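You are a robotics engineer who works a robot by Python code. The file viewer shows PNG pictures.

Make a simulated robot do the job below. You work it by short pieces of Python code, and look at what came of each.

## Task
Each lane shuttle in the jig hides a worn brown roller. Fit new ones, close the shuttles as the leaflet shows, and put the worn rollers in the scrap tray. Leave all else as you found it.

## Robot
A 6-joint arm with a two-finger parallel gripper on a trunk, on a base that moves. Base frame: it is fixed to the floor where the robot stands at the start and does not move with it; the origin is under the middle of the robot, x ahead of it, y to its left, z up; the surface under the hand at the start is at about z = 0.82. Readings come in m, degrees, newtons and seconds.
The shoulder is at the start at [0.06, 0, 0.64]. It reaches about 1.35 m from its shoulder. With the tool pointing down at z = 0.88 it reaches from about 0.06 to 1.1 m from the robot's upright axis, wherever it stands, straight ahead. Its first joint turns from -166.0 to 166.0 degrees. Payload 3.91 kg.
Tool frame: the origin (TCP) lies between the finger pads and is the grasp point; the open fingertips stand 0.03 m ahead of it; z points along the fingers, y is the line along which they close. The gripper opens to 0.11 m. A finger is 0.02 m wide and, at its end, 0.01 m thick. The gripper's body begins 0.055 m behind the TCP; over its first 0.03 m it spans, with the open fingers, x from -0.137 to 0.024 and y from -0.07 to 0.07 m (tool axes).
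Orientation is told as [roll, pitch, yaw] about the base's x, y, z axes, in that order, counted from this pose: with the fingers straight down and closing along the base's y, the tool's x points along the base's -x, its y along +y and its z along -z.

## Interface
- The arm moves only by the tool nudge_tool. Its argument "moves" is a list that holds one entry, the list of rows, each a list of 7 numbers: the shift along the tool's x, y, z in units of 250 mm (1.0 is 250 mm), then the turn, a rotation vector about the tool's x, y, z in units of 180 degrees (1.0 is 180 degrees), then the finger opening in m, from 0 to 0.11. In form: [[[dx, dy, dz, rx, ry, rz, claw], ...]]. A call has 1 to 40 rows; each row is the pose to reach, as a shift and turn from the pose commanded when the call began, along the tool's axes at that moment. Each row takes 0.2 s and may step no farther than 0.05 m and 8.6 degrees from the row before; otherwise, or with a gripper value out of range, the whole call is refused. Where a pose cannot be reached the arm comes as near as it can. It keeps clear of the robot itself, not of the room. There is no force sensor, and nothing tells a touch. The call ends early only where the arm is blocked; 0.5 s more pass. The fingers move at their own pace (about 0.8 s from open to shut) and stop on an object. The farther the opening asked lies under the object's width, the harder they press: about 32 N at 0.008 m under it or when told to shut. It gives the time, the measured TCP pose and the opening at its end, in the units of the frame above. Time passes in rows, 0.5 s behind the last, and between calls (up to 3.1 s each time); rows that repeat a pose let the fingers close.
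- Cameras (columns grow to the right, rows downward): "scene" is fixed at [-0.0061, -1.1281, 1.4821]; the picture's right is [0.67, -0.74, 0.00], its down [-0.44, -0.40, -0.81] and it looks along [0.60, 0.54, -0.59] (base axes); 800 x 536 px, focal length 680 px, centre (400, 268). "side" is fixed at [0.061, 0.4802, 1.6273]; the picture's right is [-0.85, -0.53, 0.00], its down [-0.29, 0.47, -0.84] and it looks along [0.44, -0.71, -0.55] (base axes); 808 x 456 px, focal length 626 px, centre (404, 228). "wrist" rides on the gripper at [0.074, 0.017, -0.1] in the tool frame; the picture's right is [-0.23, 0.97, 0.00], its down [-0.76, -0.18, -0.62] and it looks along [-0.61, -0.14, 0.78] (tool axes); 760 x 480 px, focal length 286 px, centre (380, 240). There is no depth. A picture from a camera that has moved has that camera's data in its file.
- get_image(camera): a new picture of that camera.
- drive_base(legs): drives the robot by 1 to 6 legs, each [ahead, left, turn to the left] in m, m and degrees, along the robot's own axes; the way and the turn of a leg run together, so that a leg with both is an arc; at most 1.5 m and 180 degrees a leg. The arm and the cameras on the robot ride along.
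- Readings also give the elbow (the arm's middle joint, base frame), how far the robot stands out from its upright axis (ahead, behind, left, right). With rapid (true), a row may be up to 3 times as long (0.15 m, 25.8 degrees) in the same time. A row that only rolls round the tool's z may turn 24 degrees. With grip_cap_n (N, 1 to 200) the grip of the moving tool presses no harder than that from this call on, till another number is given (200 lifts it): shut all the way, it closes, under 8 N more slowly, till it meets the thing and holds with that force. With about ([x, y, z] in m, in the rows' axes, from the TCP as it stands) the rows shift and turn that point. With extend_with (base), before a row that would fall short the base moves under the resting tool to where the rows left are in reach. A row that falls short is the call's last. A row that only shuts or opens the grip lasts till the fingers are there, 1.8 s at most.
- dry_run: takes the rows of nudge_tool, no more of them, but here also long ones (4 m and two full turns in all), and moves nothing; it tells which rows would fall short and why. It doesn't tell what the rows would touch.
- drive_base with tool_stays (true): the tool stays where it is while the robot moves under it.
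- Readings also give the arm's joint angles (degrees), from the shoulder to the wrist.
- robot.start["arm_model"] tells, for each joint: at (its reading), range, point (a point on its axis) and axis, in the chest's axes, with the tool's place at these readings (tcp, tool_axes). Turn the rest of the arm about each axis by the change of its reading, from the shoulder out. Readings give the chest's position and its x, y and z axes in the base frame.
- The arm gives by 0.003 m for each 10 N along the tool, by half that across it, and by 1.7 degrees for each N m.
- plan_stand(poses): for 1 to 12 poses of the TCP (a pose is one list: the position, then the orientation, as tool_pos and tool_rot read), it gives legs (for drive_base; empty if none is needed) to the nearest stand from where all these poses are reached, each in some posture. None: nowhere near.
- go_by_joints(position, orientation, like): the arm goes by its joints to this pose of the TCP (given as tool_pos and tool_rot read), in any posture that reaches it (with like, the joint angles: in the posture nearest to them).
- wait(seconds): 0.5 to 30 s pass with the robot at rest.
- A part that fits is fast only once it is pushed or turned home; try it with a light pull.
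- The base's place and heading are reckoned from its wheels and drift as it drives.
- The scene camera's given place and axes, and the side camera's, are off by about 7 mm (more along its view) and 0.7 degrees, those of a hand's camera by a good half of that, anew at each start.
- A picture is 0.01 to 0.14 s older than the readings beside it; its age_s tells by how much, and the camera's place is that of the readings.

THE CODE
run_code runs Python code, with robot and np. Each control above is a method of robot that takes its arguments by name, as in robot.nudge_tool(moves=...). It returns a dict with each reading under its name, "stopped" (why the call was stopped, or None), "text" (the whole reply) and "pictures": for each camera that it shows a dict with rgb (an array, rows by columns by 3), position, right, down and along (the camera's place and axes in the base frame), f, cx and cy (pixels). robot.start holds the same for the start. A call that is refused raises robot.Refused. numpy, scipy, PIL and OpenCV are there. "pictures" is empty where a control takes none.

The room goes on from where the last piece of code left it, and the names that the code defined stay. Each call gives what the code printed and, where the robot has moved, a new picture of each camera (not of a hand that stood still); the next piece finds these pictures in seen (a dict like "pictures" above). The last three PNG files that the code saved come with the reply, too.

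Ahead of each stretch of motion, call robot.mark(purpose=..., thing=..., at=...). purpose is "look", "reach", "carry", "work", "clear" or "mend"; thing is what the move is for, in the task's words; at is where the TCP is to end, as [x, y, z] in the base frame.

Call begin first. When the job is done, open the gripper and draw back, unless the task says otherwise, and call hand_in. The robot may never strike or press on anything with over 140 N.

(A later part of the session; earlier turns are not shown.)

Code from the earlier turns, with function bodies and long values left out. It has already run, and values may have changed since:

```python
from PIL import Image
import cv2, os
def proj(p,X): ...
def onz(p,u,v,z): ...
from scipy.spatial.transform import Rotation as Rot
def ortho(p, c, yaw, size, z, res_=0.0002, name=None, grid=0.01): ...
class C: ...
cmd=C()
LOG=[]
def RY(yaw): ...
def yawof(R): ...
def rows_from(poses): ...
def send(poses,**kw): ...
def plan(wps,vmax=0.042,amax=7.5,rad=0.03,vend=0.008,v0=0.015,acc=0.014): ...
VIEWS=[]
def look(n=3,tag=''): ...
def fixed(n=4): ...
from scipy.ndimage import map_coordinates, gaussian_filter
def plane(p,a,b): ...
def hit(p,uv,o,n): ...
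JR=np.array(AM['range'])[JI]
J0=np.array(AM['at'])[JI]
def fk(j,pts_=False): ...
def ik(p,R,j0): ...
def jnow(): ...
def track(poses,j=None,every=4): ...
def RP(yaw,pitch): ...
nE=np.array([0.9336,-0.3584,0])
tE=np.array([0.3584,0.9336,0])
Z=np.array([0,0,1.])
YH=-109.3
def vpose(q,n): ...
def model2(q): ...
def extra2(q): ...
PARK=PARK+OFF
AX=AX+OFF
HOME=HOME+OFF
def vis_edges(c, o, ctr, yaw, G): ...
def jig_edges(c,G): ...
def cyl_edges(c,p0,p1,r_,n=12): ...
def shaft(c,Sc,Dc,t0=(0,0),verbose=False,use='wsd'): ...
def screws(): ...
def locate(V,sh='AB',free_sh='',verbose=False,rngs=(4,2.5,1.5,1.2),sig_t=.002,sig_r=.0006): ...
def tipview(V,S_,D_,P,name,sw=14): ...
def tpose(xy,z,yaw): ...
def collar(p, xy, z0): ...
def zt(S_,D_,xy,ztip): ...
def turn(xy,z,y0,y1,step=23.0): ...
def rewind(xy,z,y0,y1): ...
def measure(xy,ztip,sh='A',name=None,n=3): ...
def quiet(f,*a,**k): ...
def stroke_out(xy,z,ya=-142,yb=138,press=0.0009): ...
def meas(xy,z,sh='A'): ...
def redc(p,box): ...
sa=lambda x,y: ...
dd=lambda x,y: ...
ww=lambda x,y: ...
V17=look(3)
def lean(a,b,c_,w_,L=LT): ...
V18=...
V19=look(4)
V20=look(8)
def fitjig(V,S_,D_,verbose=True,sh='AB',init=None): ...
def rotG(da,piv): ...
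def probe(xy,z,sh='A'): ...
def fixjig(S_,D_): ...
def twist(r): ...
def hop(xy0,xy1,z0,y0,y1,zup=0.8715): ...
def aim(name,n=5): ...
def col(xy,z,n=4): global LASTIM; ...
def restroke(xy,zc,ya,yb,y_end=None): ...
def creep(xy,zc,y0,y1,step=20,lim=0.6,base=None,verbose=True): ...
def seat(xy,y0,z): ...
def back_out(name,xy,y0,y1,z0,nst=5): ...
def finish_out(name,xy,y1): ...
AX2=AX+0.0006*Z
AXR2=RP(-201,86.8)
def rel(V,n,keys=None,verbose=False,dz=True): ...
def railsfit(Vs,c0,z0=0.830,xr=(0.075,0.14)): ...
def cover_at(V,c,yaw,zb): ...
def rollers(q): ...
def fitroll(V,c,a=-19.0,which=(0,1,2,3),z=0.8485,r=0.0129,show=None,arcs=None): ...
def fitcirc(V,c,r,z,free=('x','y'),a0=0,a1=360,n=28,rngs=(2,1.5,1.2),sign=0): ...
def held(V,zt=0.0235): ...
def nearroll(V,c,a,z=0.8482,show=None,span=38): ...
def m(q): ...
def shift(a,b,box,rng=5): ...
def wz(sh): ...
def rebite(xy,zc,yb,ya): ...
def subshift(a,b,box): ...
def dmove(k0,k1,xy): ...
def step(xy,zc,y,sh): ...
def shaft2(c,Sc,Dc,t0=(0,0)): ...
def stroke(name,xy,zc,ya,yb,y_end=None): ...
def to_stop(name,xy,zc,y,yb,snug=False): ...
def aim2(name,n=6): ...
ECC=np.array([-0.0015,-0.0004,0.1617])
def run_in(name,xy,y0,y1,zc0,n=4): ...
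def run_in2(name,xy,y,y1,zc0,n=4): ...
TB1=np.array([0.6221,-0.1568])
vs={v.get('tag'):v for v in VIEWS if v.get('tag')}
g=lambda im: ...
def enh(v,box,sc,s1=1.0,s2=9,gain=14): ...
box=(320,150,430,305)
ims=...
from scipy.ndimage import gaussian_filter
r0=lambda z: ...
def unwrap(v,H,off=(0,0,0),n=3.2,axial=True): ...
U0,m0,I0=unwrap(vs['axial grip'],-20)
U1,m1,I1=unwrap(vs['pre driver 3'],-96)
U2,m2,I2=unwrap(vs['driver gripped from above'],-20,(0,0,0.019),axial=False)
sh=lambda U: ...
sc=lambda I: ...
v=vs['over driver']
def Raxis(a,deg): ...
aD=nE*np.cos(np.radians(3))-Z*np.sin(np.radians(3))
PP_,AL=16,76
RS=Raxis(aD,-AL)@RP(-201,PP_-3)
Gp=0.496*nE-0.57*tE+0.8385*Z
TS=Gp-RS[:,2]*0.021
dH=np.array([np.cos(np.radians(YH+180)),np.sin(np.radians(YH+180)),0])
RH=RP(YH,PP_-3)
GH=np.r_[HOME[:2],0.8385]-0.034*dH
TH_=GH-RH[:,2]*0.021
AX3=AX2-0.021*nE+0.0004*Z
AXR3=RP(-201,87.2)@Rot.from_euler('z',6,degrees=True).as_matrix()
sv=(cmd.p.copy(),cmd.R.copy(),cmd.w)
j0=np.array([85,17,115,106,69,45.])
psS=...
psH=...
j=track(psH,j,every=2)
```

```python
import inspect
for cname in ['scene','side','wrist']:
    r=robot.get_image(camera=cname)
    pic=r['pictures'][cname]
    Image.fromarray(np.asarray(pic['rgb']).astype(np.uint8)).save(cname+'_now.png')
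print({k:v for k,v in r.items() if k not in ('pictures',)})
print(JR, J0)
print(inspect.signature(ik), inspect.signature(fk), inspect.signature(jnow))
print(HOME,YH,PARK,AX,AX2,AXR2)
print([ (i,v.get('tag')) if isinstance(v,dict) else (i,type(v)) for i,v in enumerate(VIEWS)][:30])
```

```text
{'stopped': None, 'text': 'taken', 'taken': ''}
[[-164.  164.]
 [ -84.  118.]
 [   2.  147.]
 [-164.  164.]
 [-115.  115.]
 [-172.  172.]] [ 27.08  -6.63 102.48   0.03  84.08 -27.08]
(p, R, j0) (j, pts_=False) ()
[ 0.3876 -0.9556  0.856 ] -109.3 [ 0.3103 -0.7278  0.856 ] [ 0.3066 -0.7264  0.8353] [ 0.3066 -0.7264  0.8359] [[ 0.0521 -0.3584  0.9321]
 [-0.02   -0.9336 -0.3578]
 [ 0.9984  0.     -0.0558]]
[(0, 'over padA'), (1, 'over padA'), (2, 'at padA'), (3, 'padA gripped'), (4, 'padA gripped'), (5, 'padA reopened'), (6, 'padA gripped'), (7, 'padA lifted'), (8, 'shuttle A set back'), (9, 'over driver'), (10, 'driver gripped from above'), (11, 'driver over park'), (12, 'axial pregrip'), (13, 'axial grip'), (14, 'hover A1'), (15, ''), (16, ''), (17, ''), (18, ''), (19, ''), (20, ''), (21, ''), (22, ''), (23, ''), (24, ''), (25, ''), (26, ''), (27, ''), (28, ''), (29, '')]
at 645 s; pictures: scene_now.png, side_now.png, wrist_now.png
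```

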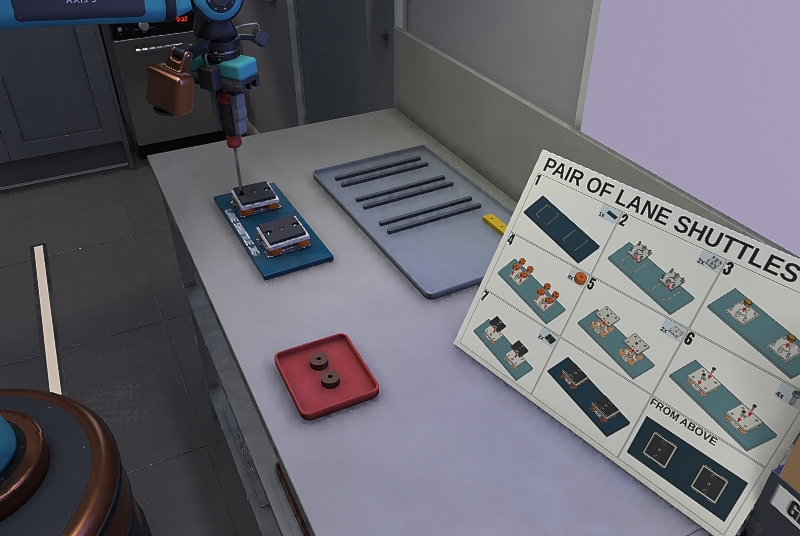

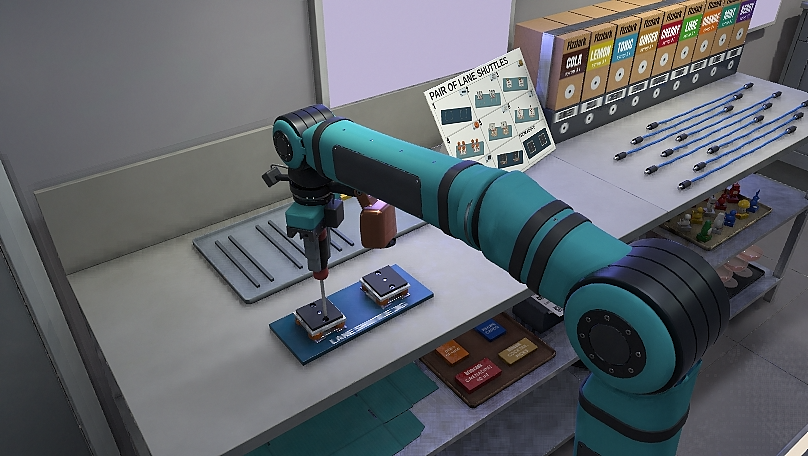

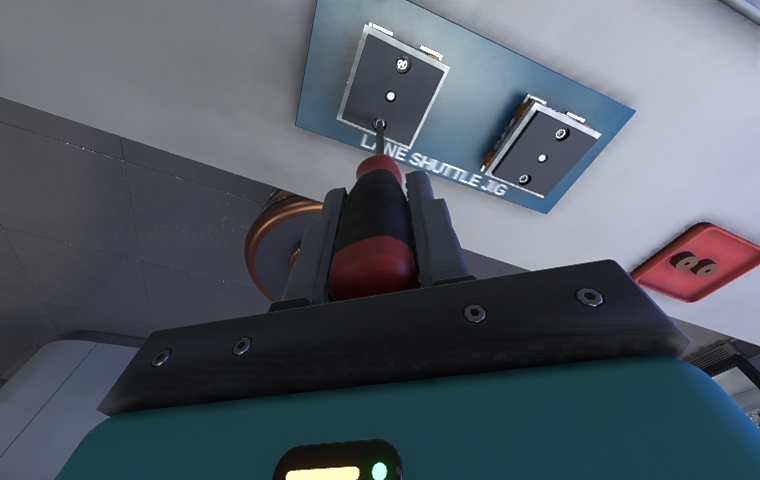

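```python
print(VIEWS[9].keys())
for i in [9,10,11,12,13]:
    v=VIEWS[i]
    print(i,{k:(np.round(x,4).tolist() if isinstance(x,np.ndarray) and x.size<10 else (x if isinstance(x,(str,float,int)) else None)) for k,x in v.items() if k!='rgb'})
ims_=[np.asarray(VIEWS[i]['rgb']).astype(np.uint8) for i in [9,10,11,12]]
M=np.vstack([np.hstack(ims_[:2]),np.hstack(ims_[2:])])
Image.fromarray(M).save('a.png')
print(len(LOG), LOG[0] if len(LOG) else None)
```

```text
dict_keys(['position', 'right', 'down', 'along', 'f', 'cx', 'cy', 'age_s', 'rgb', 'tp', 'tR', 'raw', 'tag'])
9 {'position': [0.4288, -0.8922, 1.0019], 'right': [0.8536, -0.5209, -0.003], 'down': [-0.4061, -0.6691, 0.6225], 'along': [-0.3262, -0.5301, -0.7827], 'f': 286.4, 'cx': 380.0, 'cy': 240.0, 'age_s': 0.042, 'tp': [0.39, -0.954, 0.905], 'tR': [[0.3074, 0.9516, 0.0], [0.9516, -0.3074, 0.0], [0.0, 0.0, -1.0]], 'raw': None, 'tag': 'over driver'}
10 {'position': [0.4277, -0.8965, 0.9519], 'right': [0.8407, -0.5416, -0.003], 'down': [-0.4223, -0.659, 0.6225], 'along': [-0.3391, -0.522, -0.7827], 'f': 286.4, 'cx': 380.0, 'cy': 240.0, 'age_s': 0.047, 'tp': [0.3874, -0.9574, 0.855], 'tR': [[0.3305, 0.9438, 0.0], [0.9438, -0.3305, 0.0], [0.0, 0.0, -1.0]], 'raw': None, 'tag': 'driver gripped from above'}
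11 {'position': [0.3698, -0.7717, 0.9639], 'right': [-0.5663, -0.8242, -0.003], 'down': [-0.6461, 0.4417, 0.6225], 'along': [-0.5117, 0.3544, -0.7827], 'f': 286.4, 'cx': 380.0, 'cy': 240.0, 'age_s': 0.04, 'tp': [0.3101, -0.7296, 0.867], 'tR': [[0.9336, -0.3584, 0.0], [-0.3584, -0.9336, -0.0], [0.0, 0.0, -1.0]], 'raw': None, 'tag': 'driver over park'}
12 {'position': [0.2119, -0.7111, 0.9126], 'right': [-0.3533, -0.906, -0.2332], 'down': [-0.5408, 0.4012, -0.7393], 'along': [0.7634, -0.135, -0.6317], 'f': 286.4, 'cx': 380.0, 'cy': 240.0, 'age_s': 0.035, 'tp': [0.3064, -0.7282, 0.8385], 'tR': [[0.0326, -0.3584, 0.933], [-0.0125, -0.9336, -0.3581], [0.9994, 0.0, -0.0349]], 'raw': None, 'tag': 'axial pregrip'}
13 {'position': [0.213, -0.7115, 0.9099], 'right': [-0.3567, -0.9047, -0.2331], 'down': [-0.5516, 0.4053, -0.729], 'along': [0.754, -0.1315, -0.6436], 'f': 286.4, 'cx': 380.0, 'cy': 240.0, 'age_s': 0.021, 'tp': [0.3064, -0.7282, 0.8343], 'tR': [[0.0472, -0.3584, 0.9324], [-0.0181, -0.9336, -0.3579], [0.9987, -0.0, -0.0506]], 'raw': None, 'tag': 'axial grip'}
299 {'p': array([ 0.5922, -0.3049,  0.918 ]), 'R': array([[-0.9336,  0.3584,  0.    ],
       [ 0.3584,  0.9336,  0.    ],
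       [ 0.    ,  0.    , -1.    ]]), 'w': 0.082, 'r': {'stopped': None, 'text': "clock: 2.6\ntool_pos: [0.5931, -0.303, 0.9197]\ntool_rot: [0.1, 0.1, -21.0]\nwidth: 0.0818\njoint angles: [29.7, 2.4, 0.0, 103.4, 0.1, 74.1, -8.9]\nelbow: [0.1194, -0.0349, 1.2318]\njoints allow a turn about the tool's z of: [180.0, -160.0]\nrobot x, y, heading: [0.0014, -0.0013, 0.2]\nstands out: [0.728, 0.305, 0.305, 0.4]\nchest position: [0.0618, -0.0008, 0.6392]\nchest axes: [[1.0, 0.0, -0.0029], [0.0, 1.0, 0.0011], [0.0029, -0.0011, 1.0]]", 'clock': 2.6, 'tool_pos': [0.5931, -0.303, 0.9197], 'tool_rot': [0.1, 0.1, -21.0], 'width': 0.0818, 'joint angles': [29.7, 2.4, 0.0, 103.4, 0.1, 74.1, -8.9], 'elbow': [0.1194, -0.0349, 1.2318], "joints allow a turn about the tool's z of": [180.0, -160.0], 'robot x, y, heading': [0.0014, -0.0013, 0.2], 'stands out': [0.728, 0.305, 0.305, 0.4], 'chest position': [0.0618, -0.0008, 0.6392], 'chest axes': [[1.0, 0.0, -0.0029], [0.0, 1.0, 0.0011], [0.0029, -0.0011, 1.0]]}}
at 645 s; pictures: a.png
```

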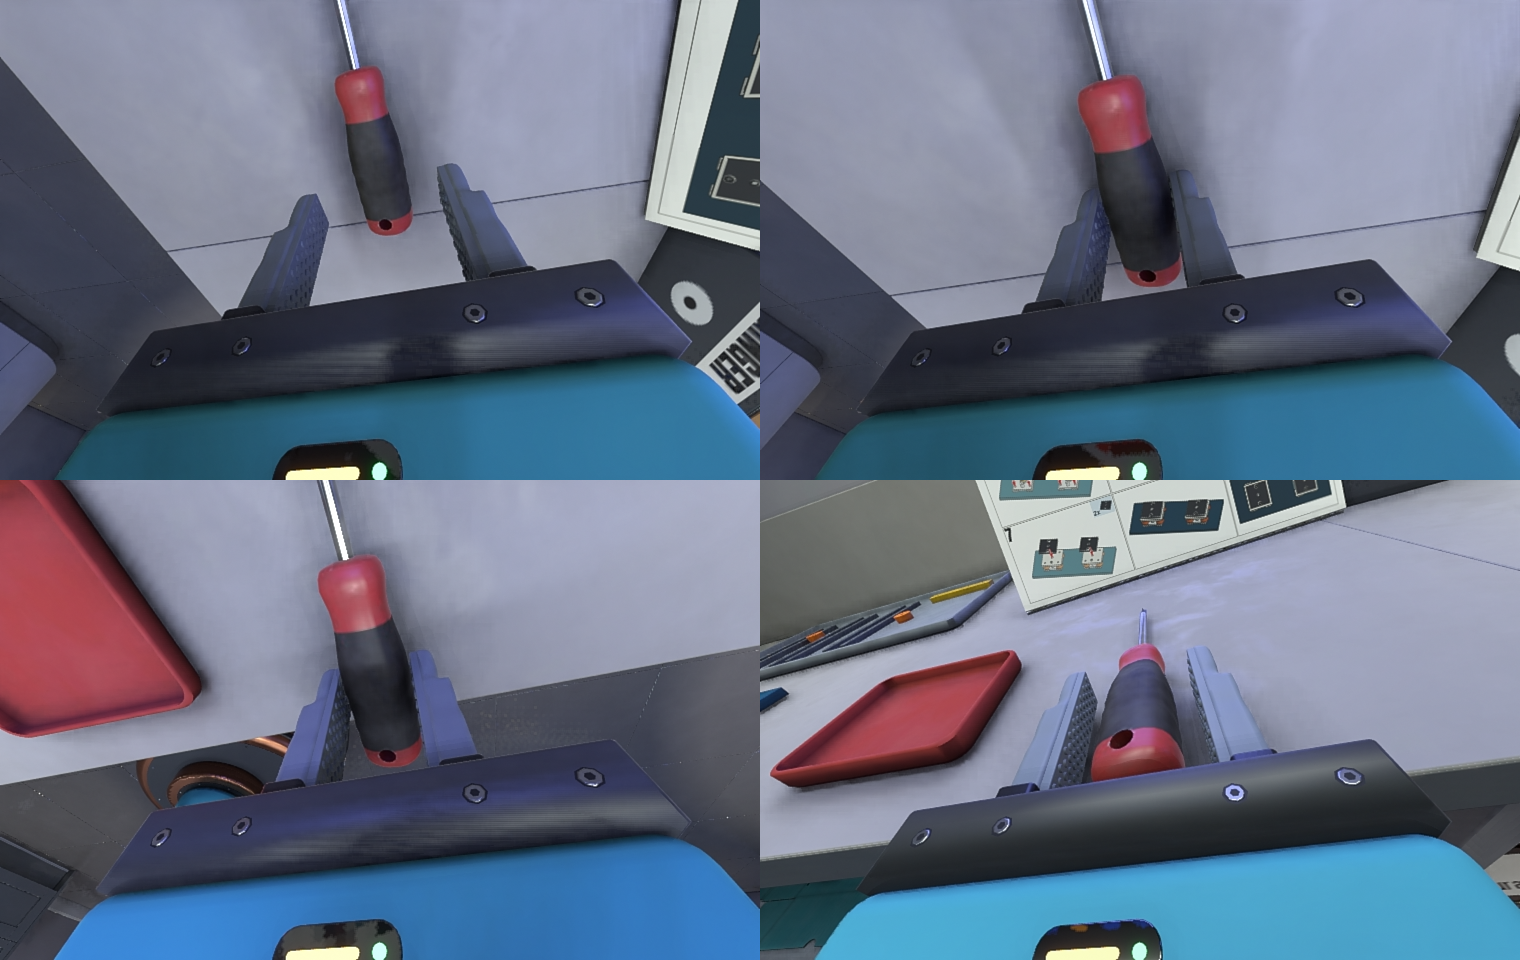

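```python
print(np.round(jnow(),1)); print(ik(AX2,AXR2,np.array([85,17,115,106,69,45.])))
v=VIEWS[11]
try:
    out=ortho(v,(0.3103,-0.7278),-21,(0.16,0.08),0.847,res_=0.0002,name='a.png',grid=0.01)
except Exception as e:
    print('ortho',e)
    out=ortho(v,(0.3103,-0.7278),-21,0.16,0.847,res_=0.0002,name='a.png',grid=0.01)
print(type(out))
```

```text
[ 15.5  -1.2  96.9   0.1  84.2 150.7]
(array([ 85.1455,  17.8917, 115.5222, 106.0662,  69.228 ,  44.351 ]), np.float64(1.9269760867146782e-14))
<class 'numpy.ndarray'>
at 645 s; pictures: a.png
```

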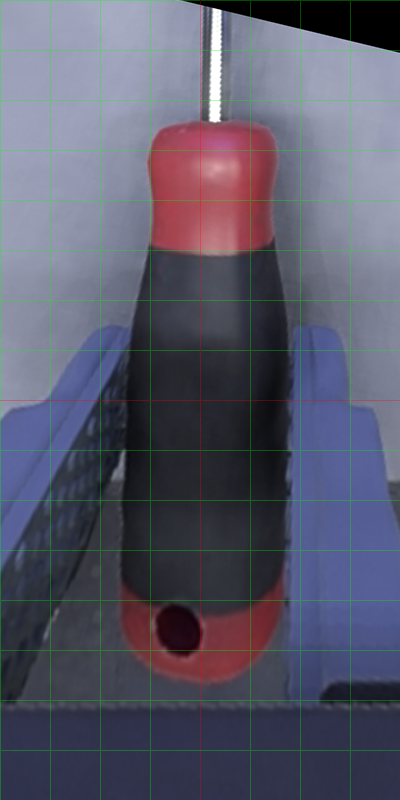

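```python
ws=[(i,l['r'].get('clock'),l['r'].get('width'),l['w']) for i,l in enumerate(LOG) if l['w']==0.0]
print(ws[:12]); print(ws[-3:])
def boxpts(x0,x1,y0,y1,z0,z1,n=6):
    g=np.stack(np.meshgrid(np.linspace(x0,x1,n),np.linspace(y0,y1,n),np.linspace(z0,z1,n),indexing='ij'),-1).reshape(-1,3)
    return g
def handparts(w_):
    h=w_/2
    return dict(
     tipL=boxpts(-.01,.01,-h-.010,-h,0.012,.03),tipR=boxpts(-.01,.01,h,h+.010,0.012,.03),
     finL=boxpts(-.011,.011,-h-.02,-h,-.055,0.012),finR=boxpts(-.011,.011,h,h+.02,-.055,0.012),
     rail=boxpts(-.024,.024,-.07,.07,-.085,-.055,8),box=boxpts(-.137,-.06,-.04,.04,-.14,-.055),
     body=boxpts(-.05,.05,-.055,.055,-.22,-.085),cam=boxpts(.054,.097,-.008,.042,-.125,-.085))
def dtable(P):
    n=P@nE; z=P[:,2]
    dn=np.maximum(0.513-n,0); dz=np.maximum(z-0.82,0)
    d=np.hypot(dn,dz)
    ins=(dn==0)&(dz==0)
    d[ins]=-np.minimum(n[ins]-0.513,0.82-z[ins])
    return d
def dtray(P):
    q=P-np.array([0.429,-0.591,0]); a=np.abs(q@nE)-0.08; b=np.abs(q@tE)-0.08; c=P[:,2]-0.836
    return np.linalg.norm(np.maximum(np.stack([a,b,c],1),0),axis=1)
def clear(p,R,w_):
    o={}
    for k_,q in handparts(w_).items():
        P_=q@R.T+p
        o[k_]=round(1000*min(dtable(P_).min(),dtray(P_).min()),1)
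    return o
aD=AXR2[:,2]
TPK=-0.585
AX4=0.525*nE+TPK*tE+0.8359*Z
rear=AX4-0.047*aD
for tilt,pit,dg,zg in [(57,8,0.019,0.019),(57,5,0.019,0.02),(60,8,0.019,0.018),(52,5,0.019,0.02)]:
    Gc=rear+dg*aD
    RS=Raxis(aD,-tilt)@RP(-201,pit)
    TS=Gc-zg*RS[:,2]
    j,e=ik(TS,RS,np.array([70,30,70,-70,40,100.]))
    print(tilt,pit,np.round(TS,4),'z.t',round(RS[:,2]@tE,2),np.round(j,0),round(e,4),clear(TS,RS,0.044))
    for th in [0,10,15]:
        dH=RY(YH)[:,0]
        Rrel=Raxis(Z,YH+201)
        aH=Rrel@aD
        RH=Raxis(aH,th)@RP(YH,pit)
        rearH=HOME*np.array([1,1,0])-0.052*dH+rear[2]*Z
        GH=rearH+dg*aH; TH_=GH-zg*RH[:,2]
        j2,e2=ik(TH_,RH,np.array([70,60,30,0,90,40.]))
        print('    home',th,np.round(TH_,4),np.round(j2,0),round(e2,4),clear(TH_,RH,0.038))
```

```text
[(11, 30.4, 0.033, 0.0), (12, 34.0, 0.0329, 0.0), (13, 35.0, 0.0329, 0.0), (17, 40.0, 0.0331, 0.0), (18, 44.3, 0.0328, 0.0), (19, 45.5, 0.0328, 0.0), (20, 47.8, 0.0328, 0.0), (21, 50.0, 0.0328, 0.0), (22, 54.0, 0.0328, 0.0), (23, 58.2, 0.0328, 0.0), (24, 64.7, 0.0328, 0.0), (25, 71.3, 0.0328, 0.0)]
[(296, 643.6, 0.0288, 0.0), (297, 644.3, 0.0288, 0.0), (298, 645.0, 0.0288, 0.0)]
57 8 [ 0.2571 -0.7086  0.8478] z.t -0.82 [ 67.   6. 118. -83.  27. 194.] 0.0 {'tipL': np.float64(5.3), 'tipR': np.float64(30.6), 'finL': np.float64(7.5), 'finR': np.float64(40.6), 'rail': np.float64(7.7), 'box': np.float64(91.6), 'body': np.float64(15.6), 'cam': np.float64(54.8)}
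    home 0 [ 0.3758 -0.9893  0.8563] [ 73.  60.  17.   5. 109.  37.] 0.0 {'tipL': np.float64(5.2), 'tipR': np.float64(5.2), 'finL': np.float64(22.9), 'finR': np.float64(22.9), 'rail': np.float64(87.4), 'box': np.float64(71.7), 'body': np.float64(113.5), 'cam': np.float64(128.0)}
    home 10 [ 0.3789 -0.9904  0.856 ] [ 72.  64.   9.  -3. 115.  38.] 0.0881 {'tipL': np.float64(8.7), 'tipR': np.float64(0.3), 'finL': np.float64(26.1), 'finR': np.float64(16.0), 'rail': np.float64(74.2), 'box': np.float64(64.0), 'body': np.float64(102.6), 'cam': np.float64(119.0)}
    home 15 [ 0.3804 -0.9909  0.8556] [ 71.  64.   9.  -8. 115.  37.] 0.137 {'tipL': np.float64(10.5), 'tipR': np.float64(-1.9), 'finL': np.float64(27.6), 'finR': np.float64(12.6), 'rail': np.float64(67.0), 'box': np.float64(59.8), 'body': np.float64(96.1), 'cam': np.float64(113.3)}
57 5 [ 0.2582 -0.708   0.8484] z.t -0.83 [ 66.   6. 117. -80.  31. 193.] 0.0 {'tipL': np.float64(5.9), 'tipR': np.float64(30.9), 'finL': np.float64(7.1), 'finR': np.float64(40.8), 'rail': np.float64(3.8), 'box': np.float64(89.0), 'body': np.float64(13.9), 'cam': np.float64(54.1)}
    home 0 [ 0.3761 -0.9884  0.8574] [ 73.  56.  25.   3. 103.  37.] 0.0 {'tipL': np.float64(6.6), 'tipR': np.float64(6.6), 'finL': np.float64(24.5), 'finR': np.float64(24.5), 'rail': np.float64(90.1), 'box': np.float64(80.2), 'body': np.float64(117.7), 'cam': np.float64(126.8)}
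    home 10 [ 0.3793 -0.9896  0.8571] [ 71.  64.   9.  -5. 114.  37.] 0.0509 {'tipL': np.float64(10.1), 'tipR': np.float64(1.8), 'finL': np.float64(27.7), 'finR': np.float64(17.6), 'rail': np.float64(76.9), 'box': np.float64(72.5), 'body': np.float64(106.7), 'cam': np.float64(117.8)}
    home 15 [ 0.3809 -0.9901  0.8567] [ 70.  64.   9. -10. 115.  37.] 0.0997 {'tipL': np.float64(11.9), 'tipR': np.float64(-0.5), 'finL': np.float64(29.2), 'finR': np.float64(14.2), 'rail': np.float64(69.6), 'box': np.float64(68.0), 'body': np.float64(100.2), 'cam': np.float64(112.1)}
60 8 [ 0.2571 -0.7089  0.8465] z.t -0.85 [ 67.   6. 119. -91.  28. 202.] 0.0 {'tipL': np.float64(5.1), 'tipR': np.float64(31.0), 'finL': np.float64(7.3), 'finR': np.float64(40.3), 'rail': np.float64(7.8), 'box': np.float64(90.7), 'body': np.float64(9.6), 'cam': np.float64(48.8)}
    home 0 [ 0.3759 -0.9891  0.8553] [ 73.  60.  18.   5. 109.  37.] 0.0 {'tipL': np.float64(4.2), 'tipR': np.float64(4.2), 'finL': np.float64(21.9), 'finR': np.float64(21.9), 'rail': np.float64(86.4), 'box': np.float64(70.7), 'body': np.float64(112.5), 'cam': np.float64(127.0)}
    home 10 [ 0.3787 -0.9902  0.855 ] [ 72.  64.   9.  -3. 115.  38.] 0.0854 {'tipL': np.float64(7.7), 'tipR': np.float64(-0.6), 'finL': np.float64(25.1), 'finR': np.float64(15.1), 'rail': np.float64(73.3), 'box': np.float64(63.1), 'body': np.float64(101.6), 'cam': np.float64(118.0)}
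    home 15 [ 0.3802 -0.9907  0.8547] [ 71.  64.   9.  -8. 115.  37.] 0.1341 {'tipL': np.float64(9.6), 'tipR': np.float64(-2.8), 'finL': np.float64(26.7), 'finR': np.float64(11.7), 'rail': np.float64(66.0), 'box': np.float64(58.8), 'body': np.float64(95.2), 'cam': np.float64(112.3)}
52 5 [ 0.2579 -0.709   0.8498] z.t -0.78 [ 67.   6. 116. -68.  30. 181.] 0.0 {'tipL': np.float64(5.9), 'tipR': np.float64(29.2), 'finL': np.float64(7.2), 'finR': np.float64(40.4), 'rail': np.float64(10.0), 'box': np.float64(90.6), 'body': np.float64(24.5), 'cam': np.float64(63.2)}
    home 0 [ 0.3761 -0.9884  0.8574] [ 73.  56.  25.   3. 103.  37.] 0.0 {'tipL': np.float64(6.6), 'tipR': np.float64(6.6), 'finL': np.float64(24.5), 'finR': np.float64(24.5), 'rail': np.float64(90.1), 'box': np.float64(80.2), 'body': np.float64(117.7), 'cam': np.float64(126.8)}
    home 10 [ 0.3793 -0.9896  0.8571] [ 71.  64.   9.  -5. 114.  37.] 0.0509 {'tipL': np.float64(10.1), 'tipR': np.float64(1.8), 'finL': np.float64(27.7), 'finR': np.float64(17.6), 'rail': np.float64(76.9), 'box': np.float64(72.5), 'body': np.float64(106.7), 'cam': np.float64(117.8)}
    home 15 [ 0.3809 -0.9901  0.8567] [ 70.  64.   9. -10. 115.  37.] 0.0997 {'tipL': np.float64(11.9), 'tipR': np.float64(-0.5), 'finL': np.float64(29.2), 'finR': np.float64(14.2), 'rail': np.float64(69.6), 'box': np.float64(68.0), 'body': np.float64(100.2), 'cam': np.float64(112.1)}
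at 645 s; pictures: none, as the robot has not moved
```

```python
ims_=[np.asarray(v['rgb']).astype(np.uint8) for v in [V17,V18,V19,V20]]
M=np.vstack([np.hstack(ims_[:2]),np.hstack(ims_[2:])])
Image.fromarray(M).save('a.png')
Vn=look(3,'end of B1')
def big(v,box,s,gam=0.6):
    a_=np.asarray(v['rgb']).astype(np.float32)[box[1]:box[3],box[0]:box[2]]
    a_=255*(a_/255)**gam
    return cv2.resize(a_,None,fx=s,fy=s,interpolation=cv2.INTER_CUBIC).clip(0,255).astype(np.uint8)
M=np.hstack([big(VIEWS[12],(300,120,470,320),3),big(VIEWS[13],(300,120,470,320),3),big(Vn,(300,120,470,320),3)])
Image.fromarray(M).save('b.png')
print([(i,l['r'].get('clock'),l['r'].get('width'),l['w'],round(yawof(l['R']))) for i,l in enumerate(LOG) if 25<=i<=60])
```

```text
cam given in cmd tool frame [ 0.0748  0.0136 -0.1037] [ 0.23  0.05 -1.79]
Traceback (most recent call last):
  File "code143", line 12, in <module>
    print([(i,l['r'].get('clock'),l['r'].get('width'),l['w'],round(yawof(l['R']))) for i,l in enumerate(LOG) if 25<=i<=60])
                                                             ~~~~~^^^^^^^^^^^^^^^
TypeError: type numpy.ndarray doesn't define __round__ method
at 645 s; pictures: a.png, b.png
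```

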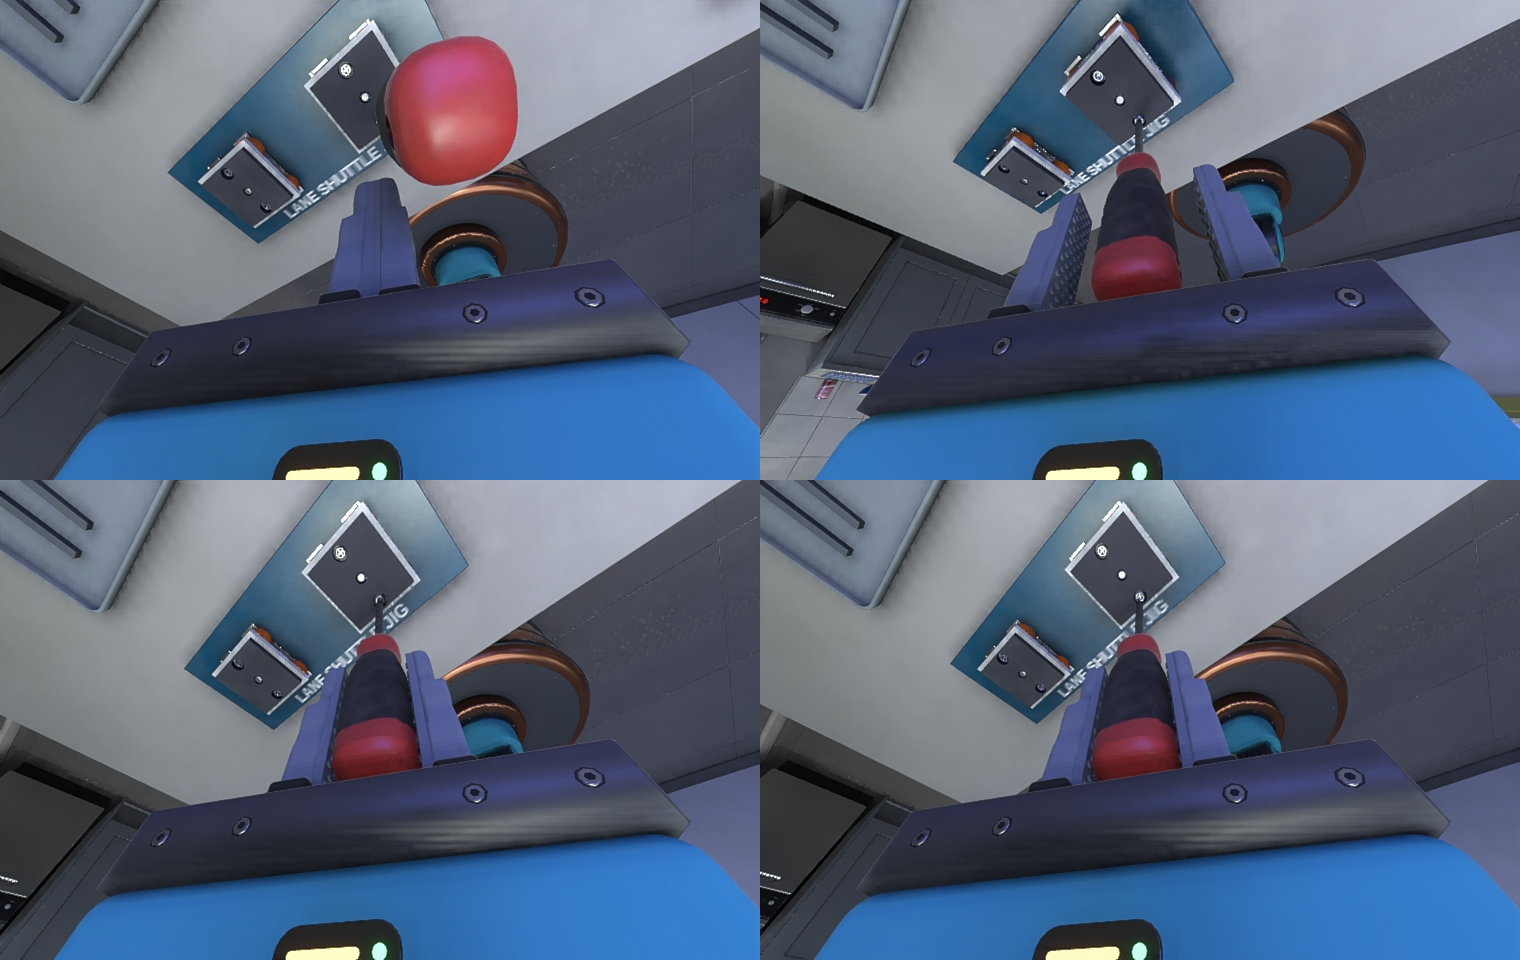

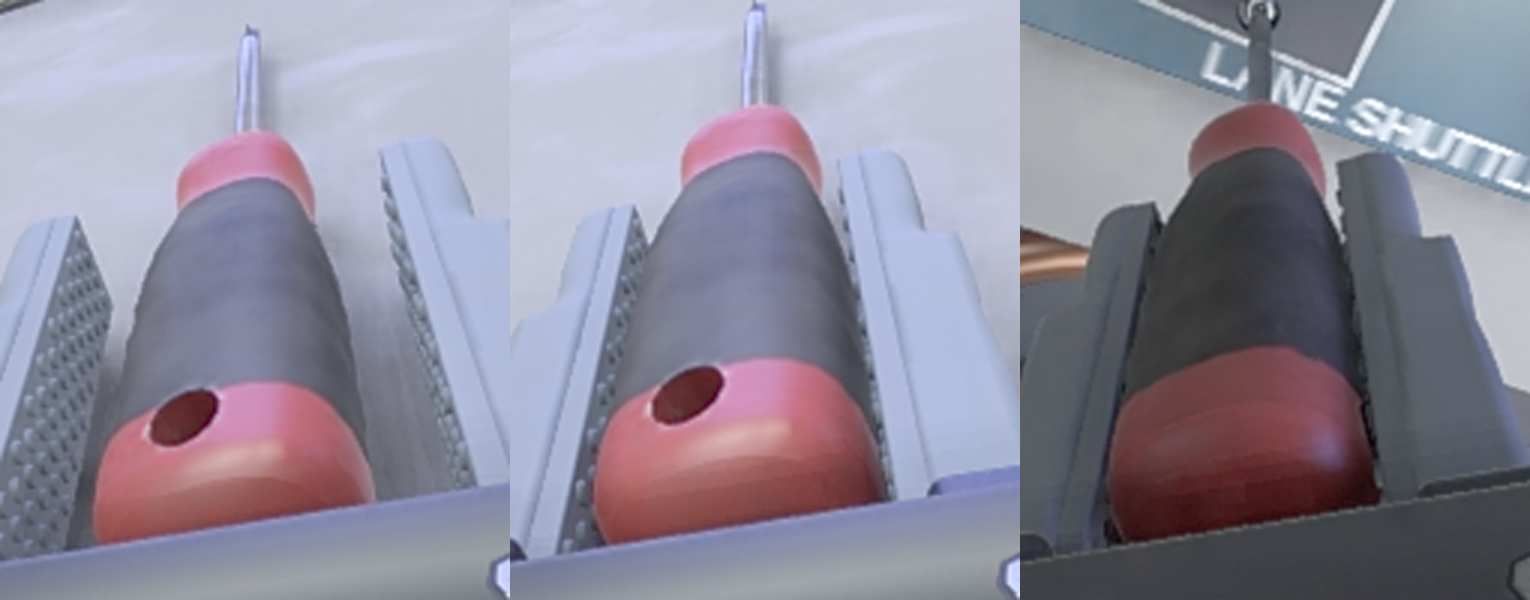

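```python
TPK=-0.5683
AX4=0.525*nE+TPK*tE+0.8370*Z
AXR4=Raxis(aD,3)@AXR2
ps0=[tpose(TB1,0.8543,-162),tpose(TB1,0.8558,-160), tpose(TB1,0.864,-160), tpose(TB1,0.89,-163)]
print(ps0[0])
sv=(cmd.p.copy(),cmd.R.copy(),cmd.w)
cmd.p,cmd.R=ps0[-1][0].copy(),ps0[-1][1].copy()
ps1=plan([([0.55,-0.31,1.065],RP(-170,3),0),([0.345,-0.605,1.02],RP(-198,45),0),(AX4+0.055*Z-0.004*nE,RP(-201,82),0),(AX4+0.006*Z,AXR4,0)],rad=0.05,amax=8,vend=0.007,v0=0.03)
cmd.p,cmd.R,cmd.w=sv
psP=ps0+ps1
print(len(psP))
for i,(p_,R_,w_) in enumerate(psP):
    tipp=p_+R_@np.array(ECC)
    c_=clear(p_,R_,0.029)
    print(i,np.round(p_,3),'tip',np.round(tipp,3),'min',min(c_.values()),min(c_,key=c_.get))
track(psP,every=4)
rows=rows_from(psP)
r=robot.dry_run(moves=[rows] if np.ndim(rows)==2 else rows)
print(r['text'])
```

```text
(array([ 0.6237, -0.1567,  1.016 ]), array([[ 0.9511,  0.309 ,  0.    ],
       [ 0.309 , -0.9511,  0.    ],
       [ 0.    ,  0.    , -1.    ]]), 0.0)
24
0 [ 0.624 -0.157  1.016] tip [ 0.622 -0.157  0.854] min 166.0 tipL
1 [ 0.624 -0.157  1.018] tip [ 0.622 -0.157  0.856] min 167.5 tipL
2 [ 0.624 -0.157  1.026] tip [ 0.622 -0.157  0.864] min 175.7 tipL
3 [ 0.624 -0.157  1.052] tip [ 0.622 -0.157  0.89 ] min 201.7 tipL
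4 [ 0.608 -0.189  1.055] tip [ 0.608 -0.189  0.893] min 204.4 tipL
5 [ 0.59  -0.226  1.058] tip [ 0.592 -0.226  0.896] min 207.5 tipL
6 [ 0.572 -0.264  1.061] tip [ 0.577 -0.262  0.899] min 210.6 tipL
7 [ 0.553 -0.3    1.063] tip [ 0.559 -0.299  0.901] min 212.1 tipL
8 [ 0.532 -0.336  1.061] tip [ 0.549 -0.335  0.9  ] min 209.4 tipL
9 [ 0.509 -0.37   1.056] tip [ 0.539 -0.372  0.897] min 203.8 tipL
10 [ 0.485 -0.403  1.051] tip [ 0.529 -0.408  0.895] min 198.2 tipL
11 [ 0.462 -0.437  1.046] tip [ 0.518 -0.446  0.894] min 186.3 tipR
12 [ 0.438 -0.471  1.04 ] tip [ 0.507 -0.484  0.895] min 174.6 tipR
13 [ 0.415 -0.505  1.035] tip [ 0.494 -0.522  0.896] min 168.1 tipL
14 [ 0.391 -0.538  1.03 ] tip [ 0.481 -0.561  0.898] min 163.2 tipL
15 [ 0.368 -0.572  1.025] tip [ 0.468 -0.601  0.901] min 159.0 tipL
16 [ 0.347 -0.605  1.012] tip [ 0.455 -0.64   0.897] min 147.4 tipL
17 [ 0.331 -0.631  0.991] tip [ 0.453 -0.672  0.893] min 128.6 tipL
18 [ 0.318 -0.654  0.964] tip [ 0.451 -0.701  0.885] min 104.3 tipL
19 [ 0.304 -0.678  0.936] tip [ 0.446 -0.73   0.877] min 82.8 box
20 [ 0.292 -0.7    0.91 ] tip [ 0.44  -0.755  0.872] min 64.4 box
21 [ 0.285 -0.715  0.883] tip [ 0.435 -0.772  0.862] min 49.5 tipR
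22 [ 0.285 -0.718  0.857] tip [ 0.436 -0.776  0.842] min 23.3 tipR
23 [ 0.286 -0.719  0.843] tip [ 0.437 -0.776  0.832] min 9.6 finR
0 [ 0.624 -0.157  1.016] [ 16.  -1.  97.   0.  84. 146.] dj 4 
4 [ 0.608 -0.189  1.055] [ 19.  -2.  94.   0.  87. 145.] dj 4 
8 [ 0.532 -0.336  1.061] [ 37.  -3.  95.   4.  83. 135.] dj 5 
12 [ 0.438 -0.471  1.04 ] [ 57.  -5. 101.  20.  67. 122.] dj 5 
16 [ 0.347 -0.605  1.012] [ 75.  -1. 104.  45.  58. 104.] dj 7 
20 [ 0.292 -0.7    0.91 ] [ 86.  10. 113.  92.  62.  59.] dj 11 
23 [ 0.286 -0.719  0.843] [ 87.  17. 116. 105.  70.  48.] dj 2 
every row is in reach
at 645 s; pictures: scene, wrist, side
```

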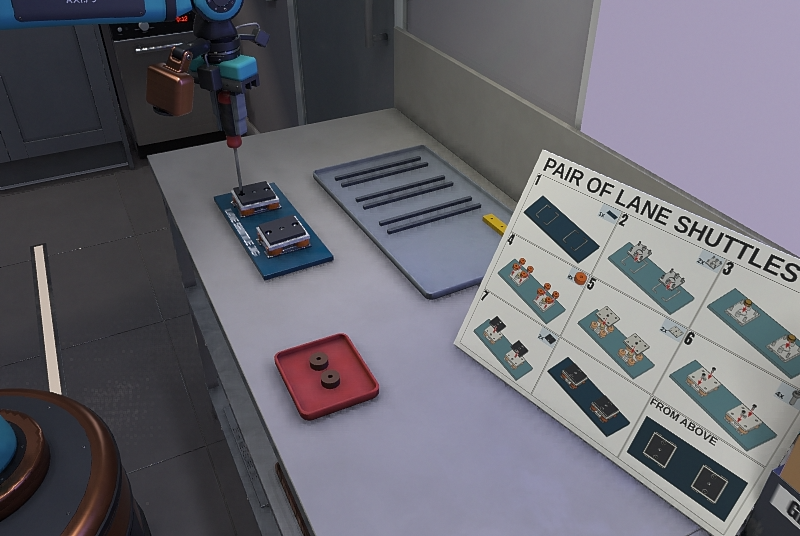

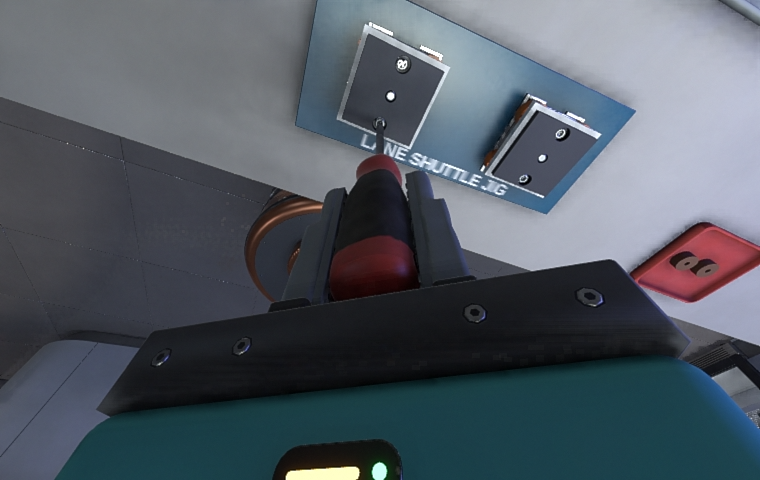

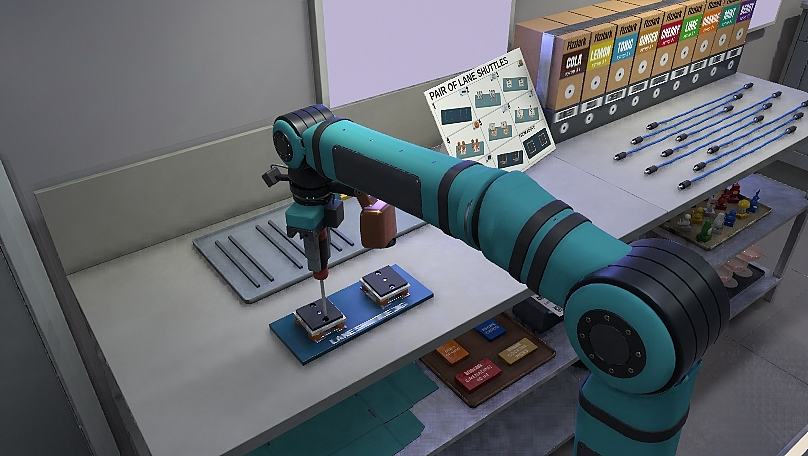

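```python
Sf,Df=fixed(6)
rgb=np.asarray(Sf['rgb']).astype(np.float32)
src=np.float32([[541,150],[850,232],[735,545],[454,345]])
dst=np.float32([[0,0],[1400,0],[1400,1000],[0,1000]])
Hh=cv2.getPerspectiveTransform(src,dst)
Image.fromarray(cv2.warpPerspective(rgb,Hh,(1400,1000),flags=cv2.INTER_CUBIC).clip(0,255).astype(np.uint8)).save('a.png')
M=np.hstack([big(Sf,(205,165,345,285),6,0.8),big(Df,(265,250,440,370),6,0.8)])
Image.fromarray(M).save('b.png')
Image.fromarray(big(Vn,(290,0,640,220),4,0.8)).save('c.png')
```

```text
at 645 s; pictures: a.png, b.png, c.png
```

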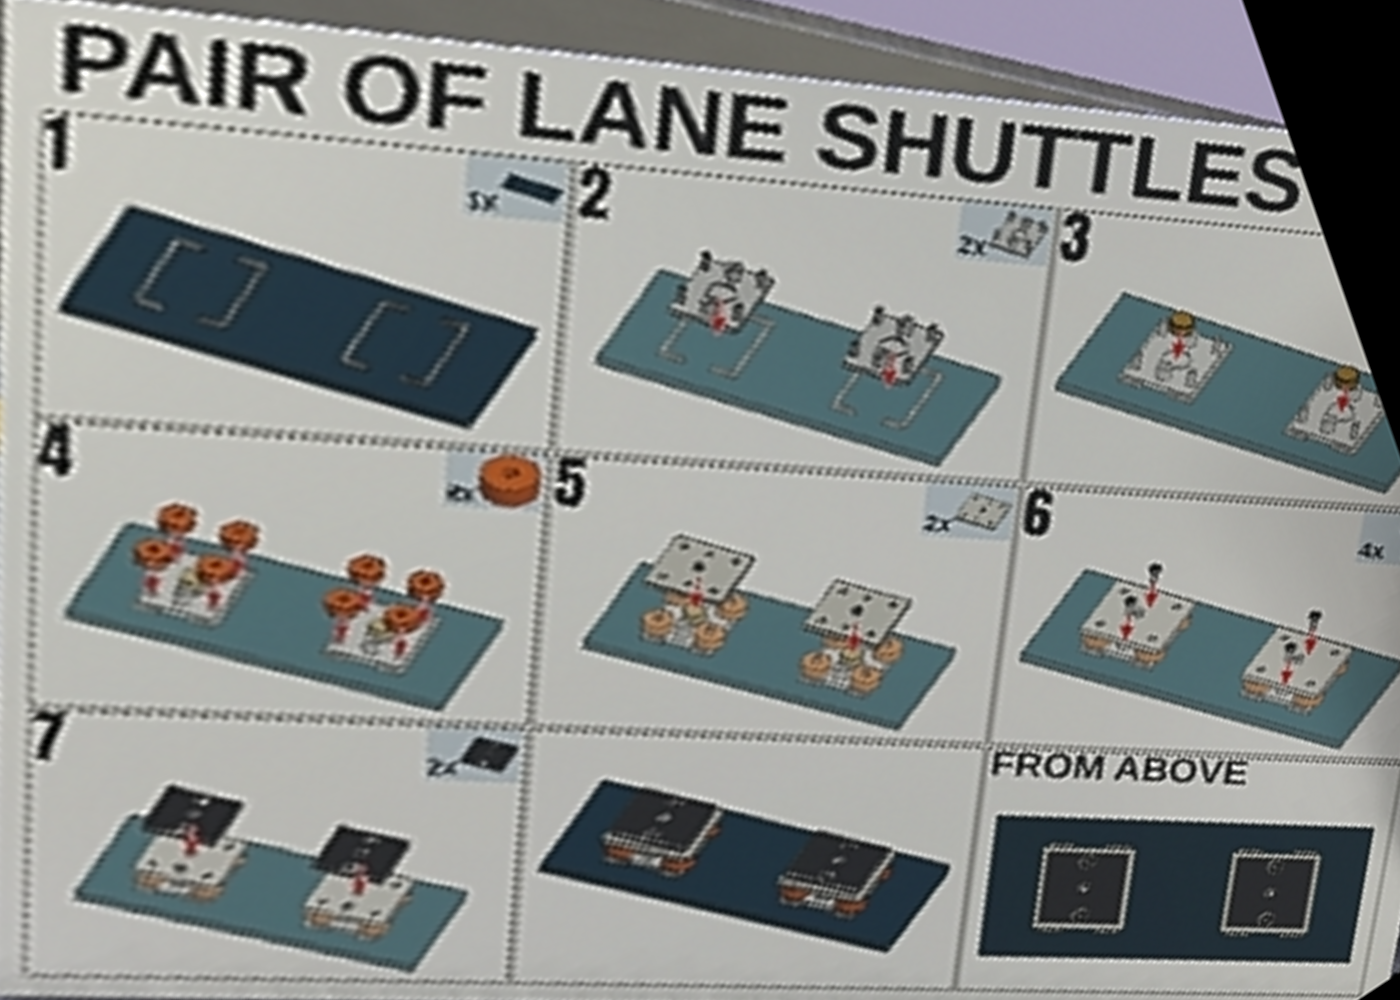

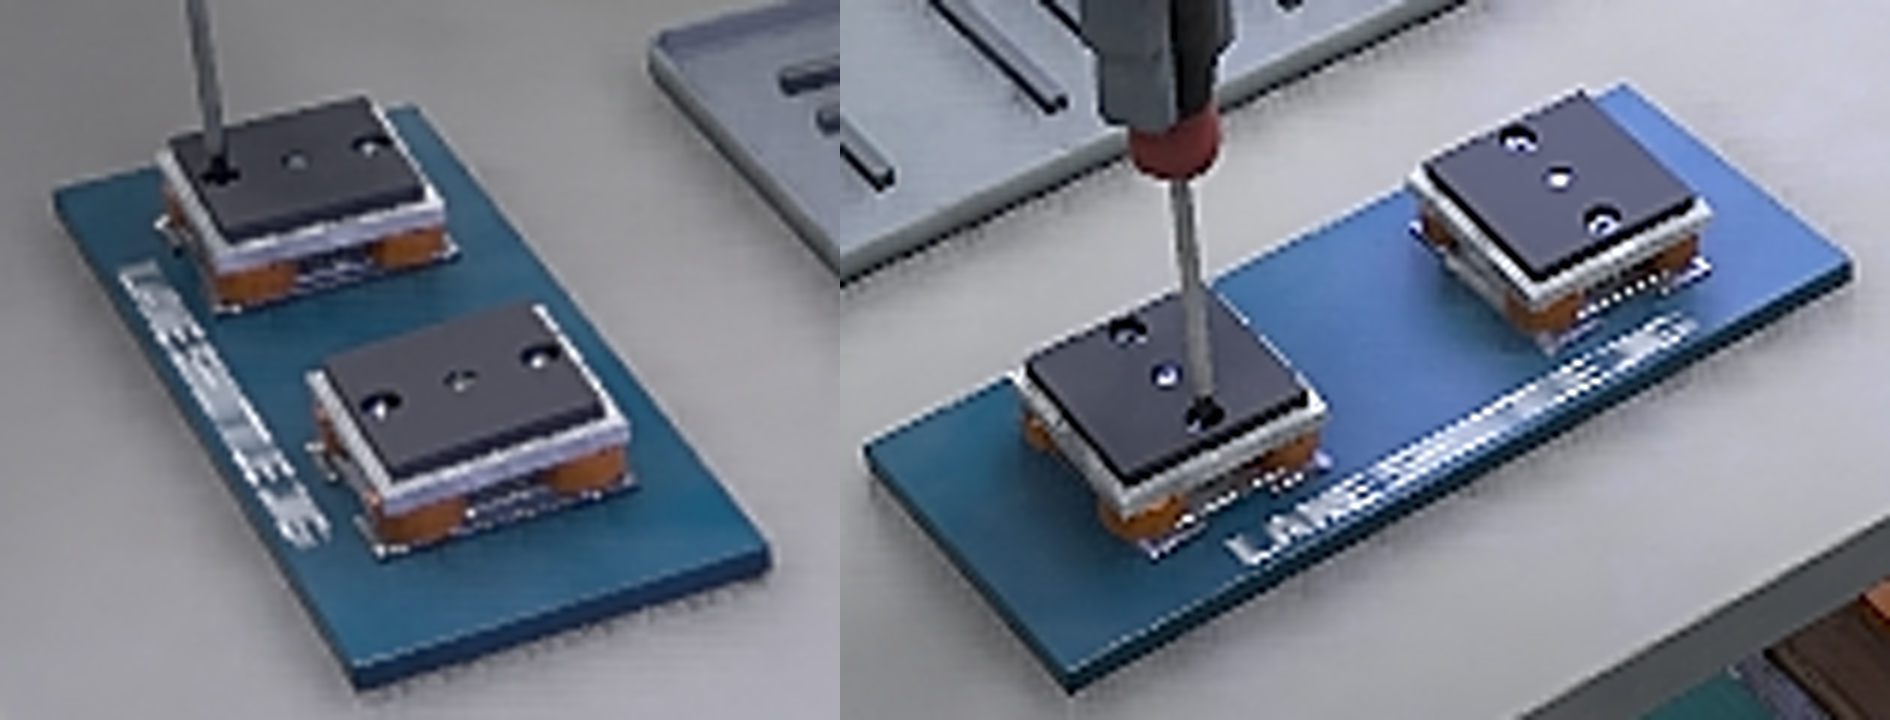

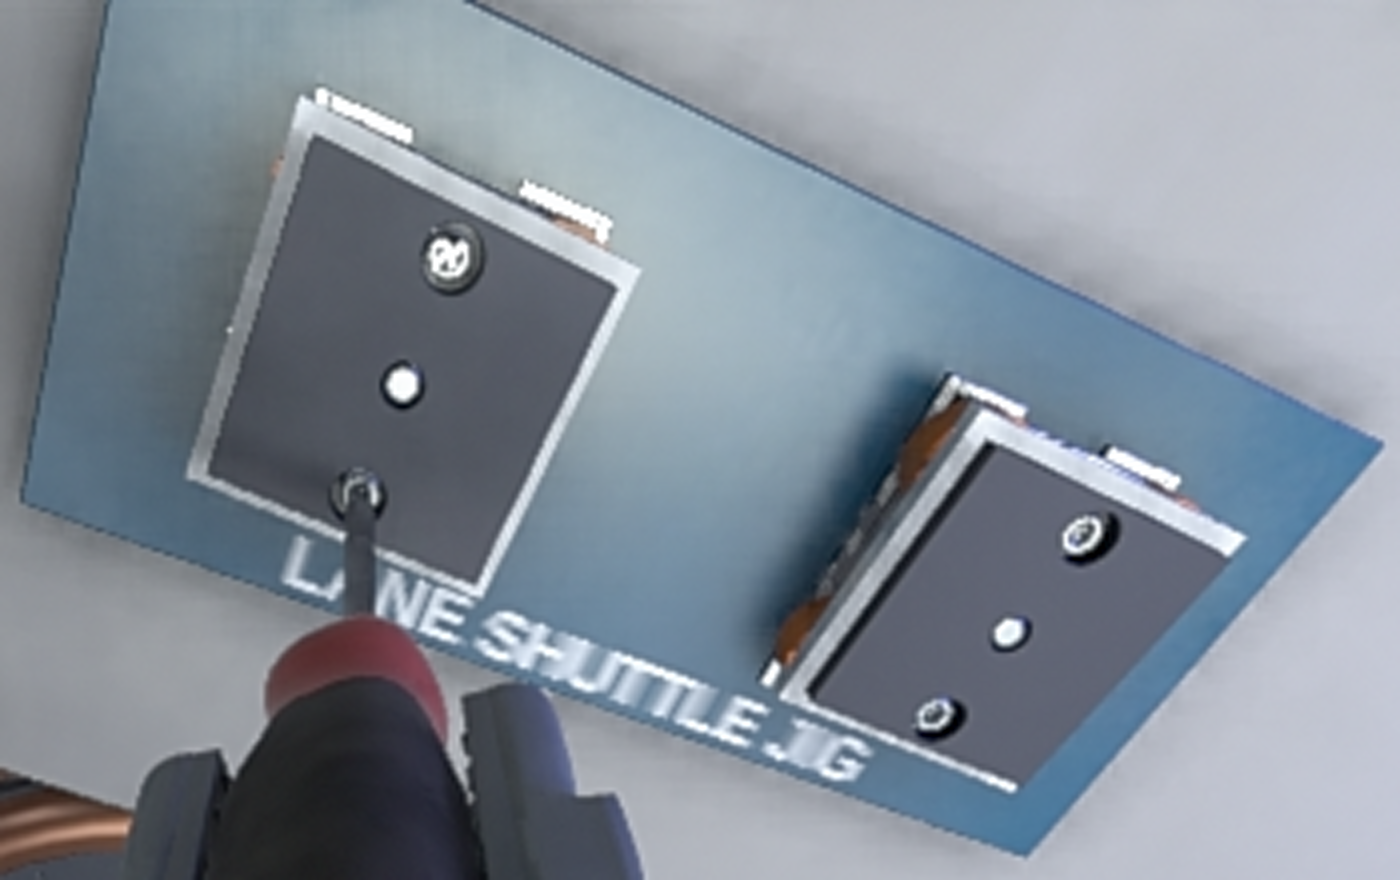

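```python
robot.mark(purpose='carry', thing='screwdriver', at=[float(x) for x in AX4])
r=send(psP)
print(r['text'] if isinstance(r,dict) else r)
Vp=look(3,'over park 2')
def ln(n_,t0,t1,z_=0.82): return [n_*nE+t0*tE+z_*Z, n_*nE+t1*tE+z_*Z]
img=np.asarray(Vp['rgb']).astype(np.uint8).copy()
img=cv2.resize(img,None,fx=2,fy=2,interpolation=cv2.INTER_CUBIC)
for t_ in np.arange(-0.80,-0.35,0.01):
    uv_=np.ravel(proj(Vp,0.513*nE+t_*tE+0.82*Z))
    cv2.circle(img,(int(2*uv_[0]),int(2*uv_[1])),2,(0,255,0),-1)
Image.fromarray(img).save('a.png')
```

```text
t 650.3 cmd [ 0.2865 -0.7187  0.843 ] [-43.11  85.61 115.81] err mm [1.2 0.  0.1] rot [-42.1, 85.6, 116.4] w 0.0288 stopped None
clock: 650.3
tool_pos: [0.2877, -0.7187, 0.8431]
tool_rot: [-42.1, 85.6, 116.4]
width: 0.0288
joint angles: [86.8, 16.2, 0.0, 116.6, 104.9, 70.0, 48.0]
elbow: [0.0736, -0.2104, 1.1988]
joints allow a turn about the tool's z of: [120.0, -220.0]
robot x, y, heading: [0.0014, -0.0013, 0.2]
stands out: [0.325, 0.305, 0.305, 0.753]
chest position: [0.0617, -0.0015, 0.6391]
chest axes: [[1.0, -0.0001, -0.0012], [0.0001, 1.0, 0.0032], [0.0012, -0.0032, 1.0]]
cam given in cmd tool frame [ 0.0731  0.0158 -0.0996] [-0.19 -0.21 -0.06]
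at 650 s; pictures: scene, wrist, side, a.png
```

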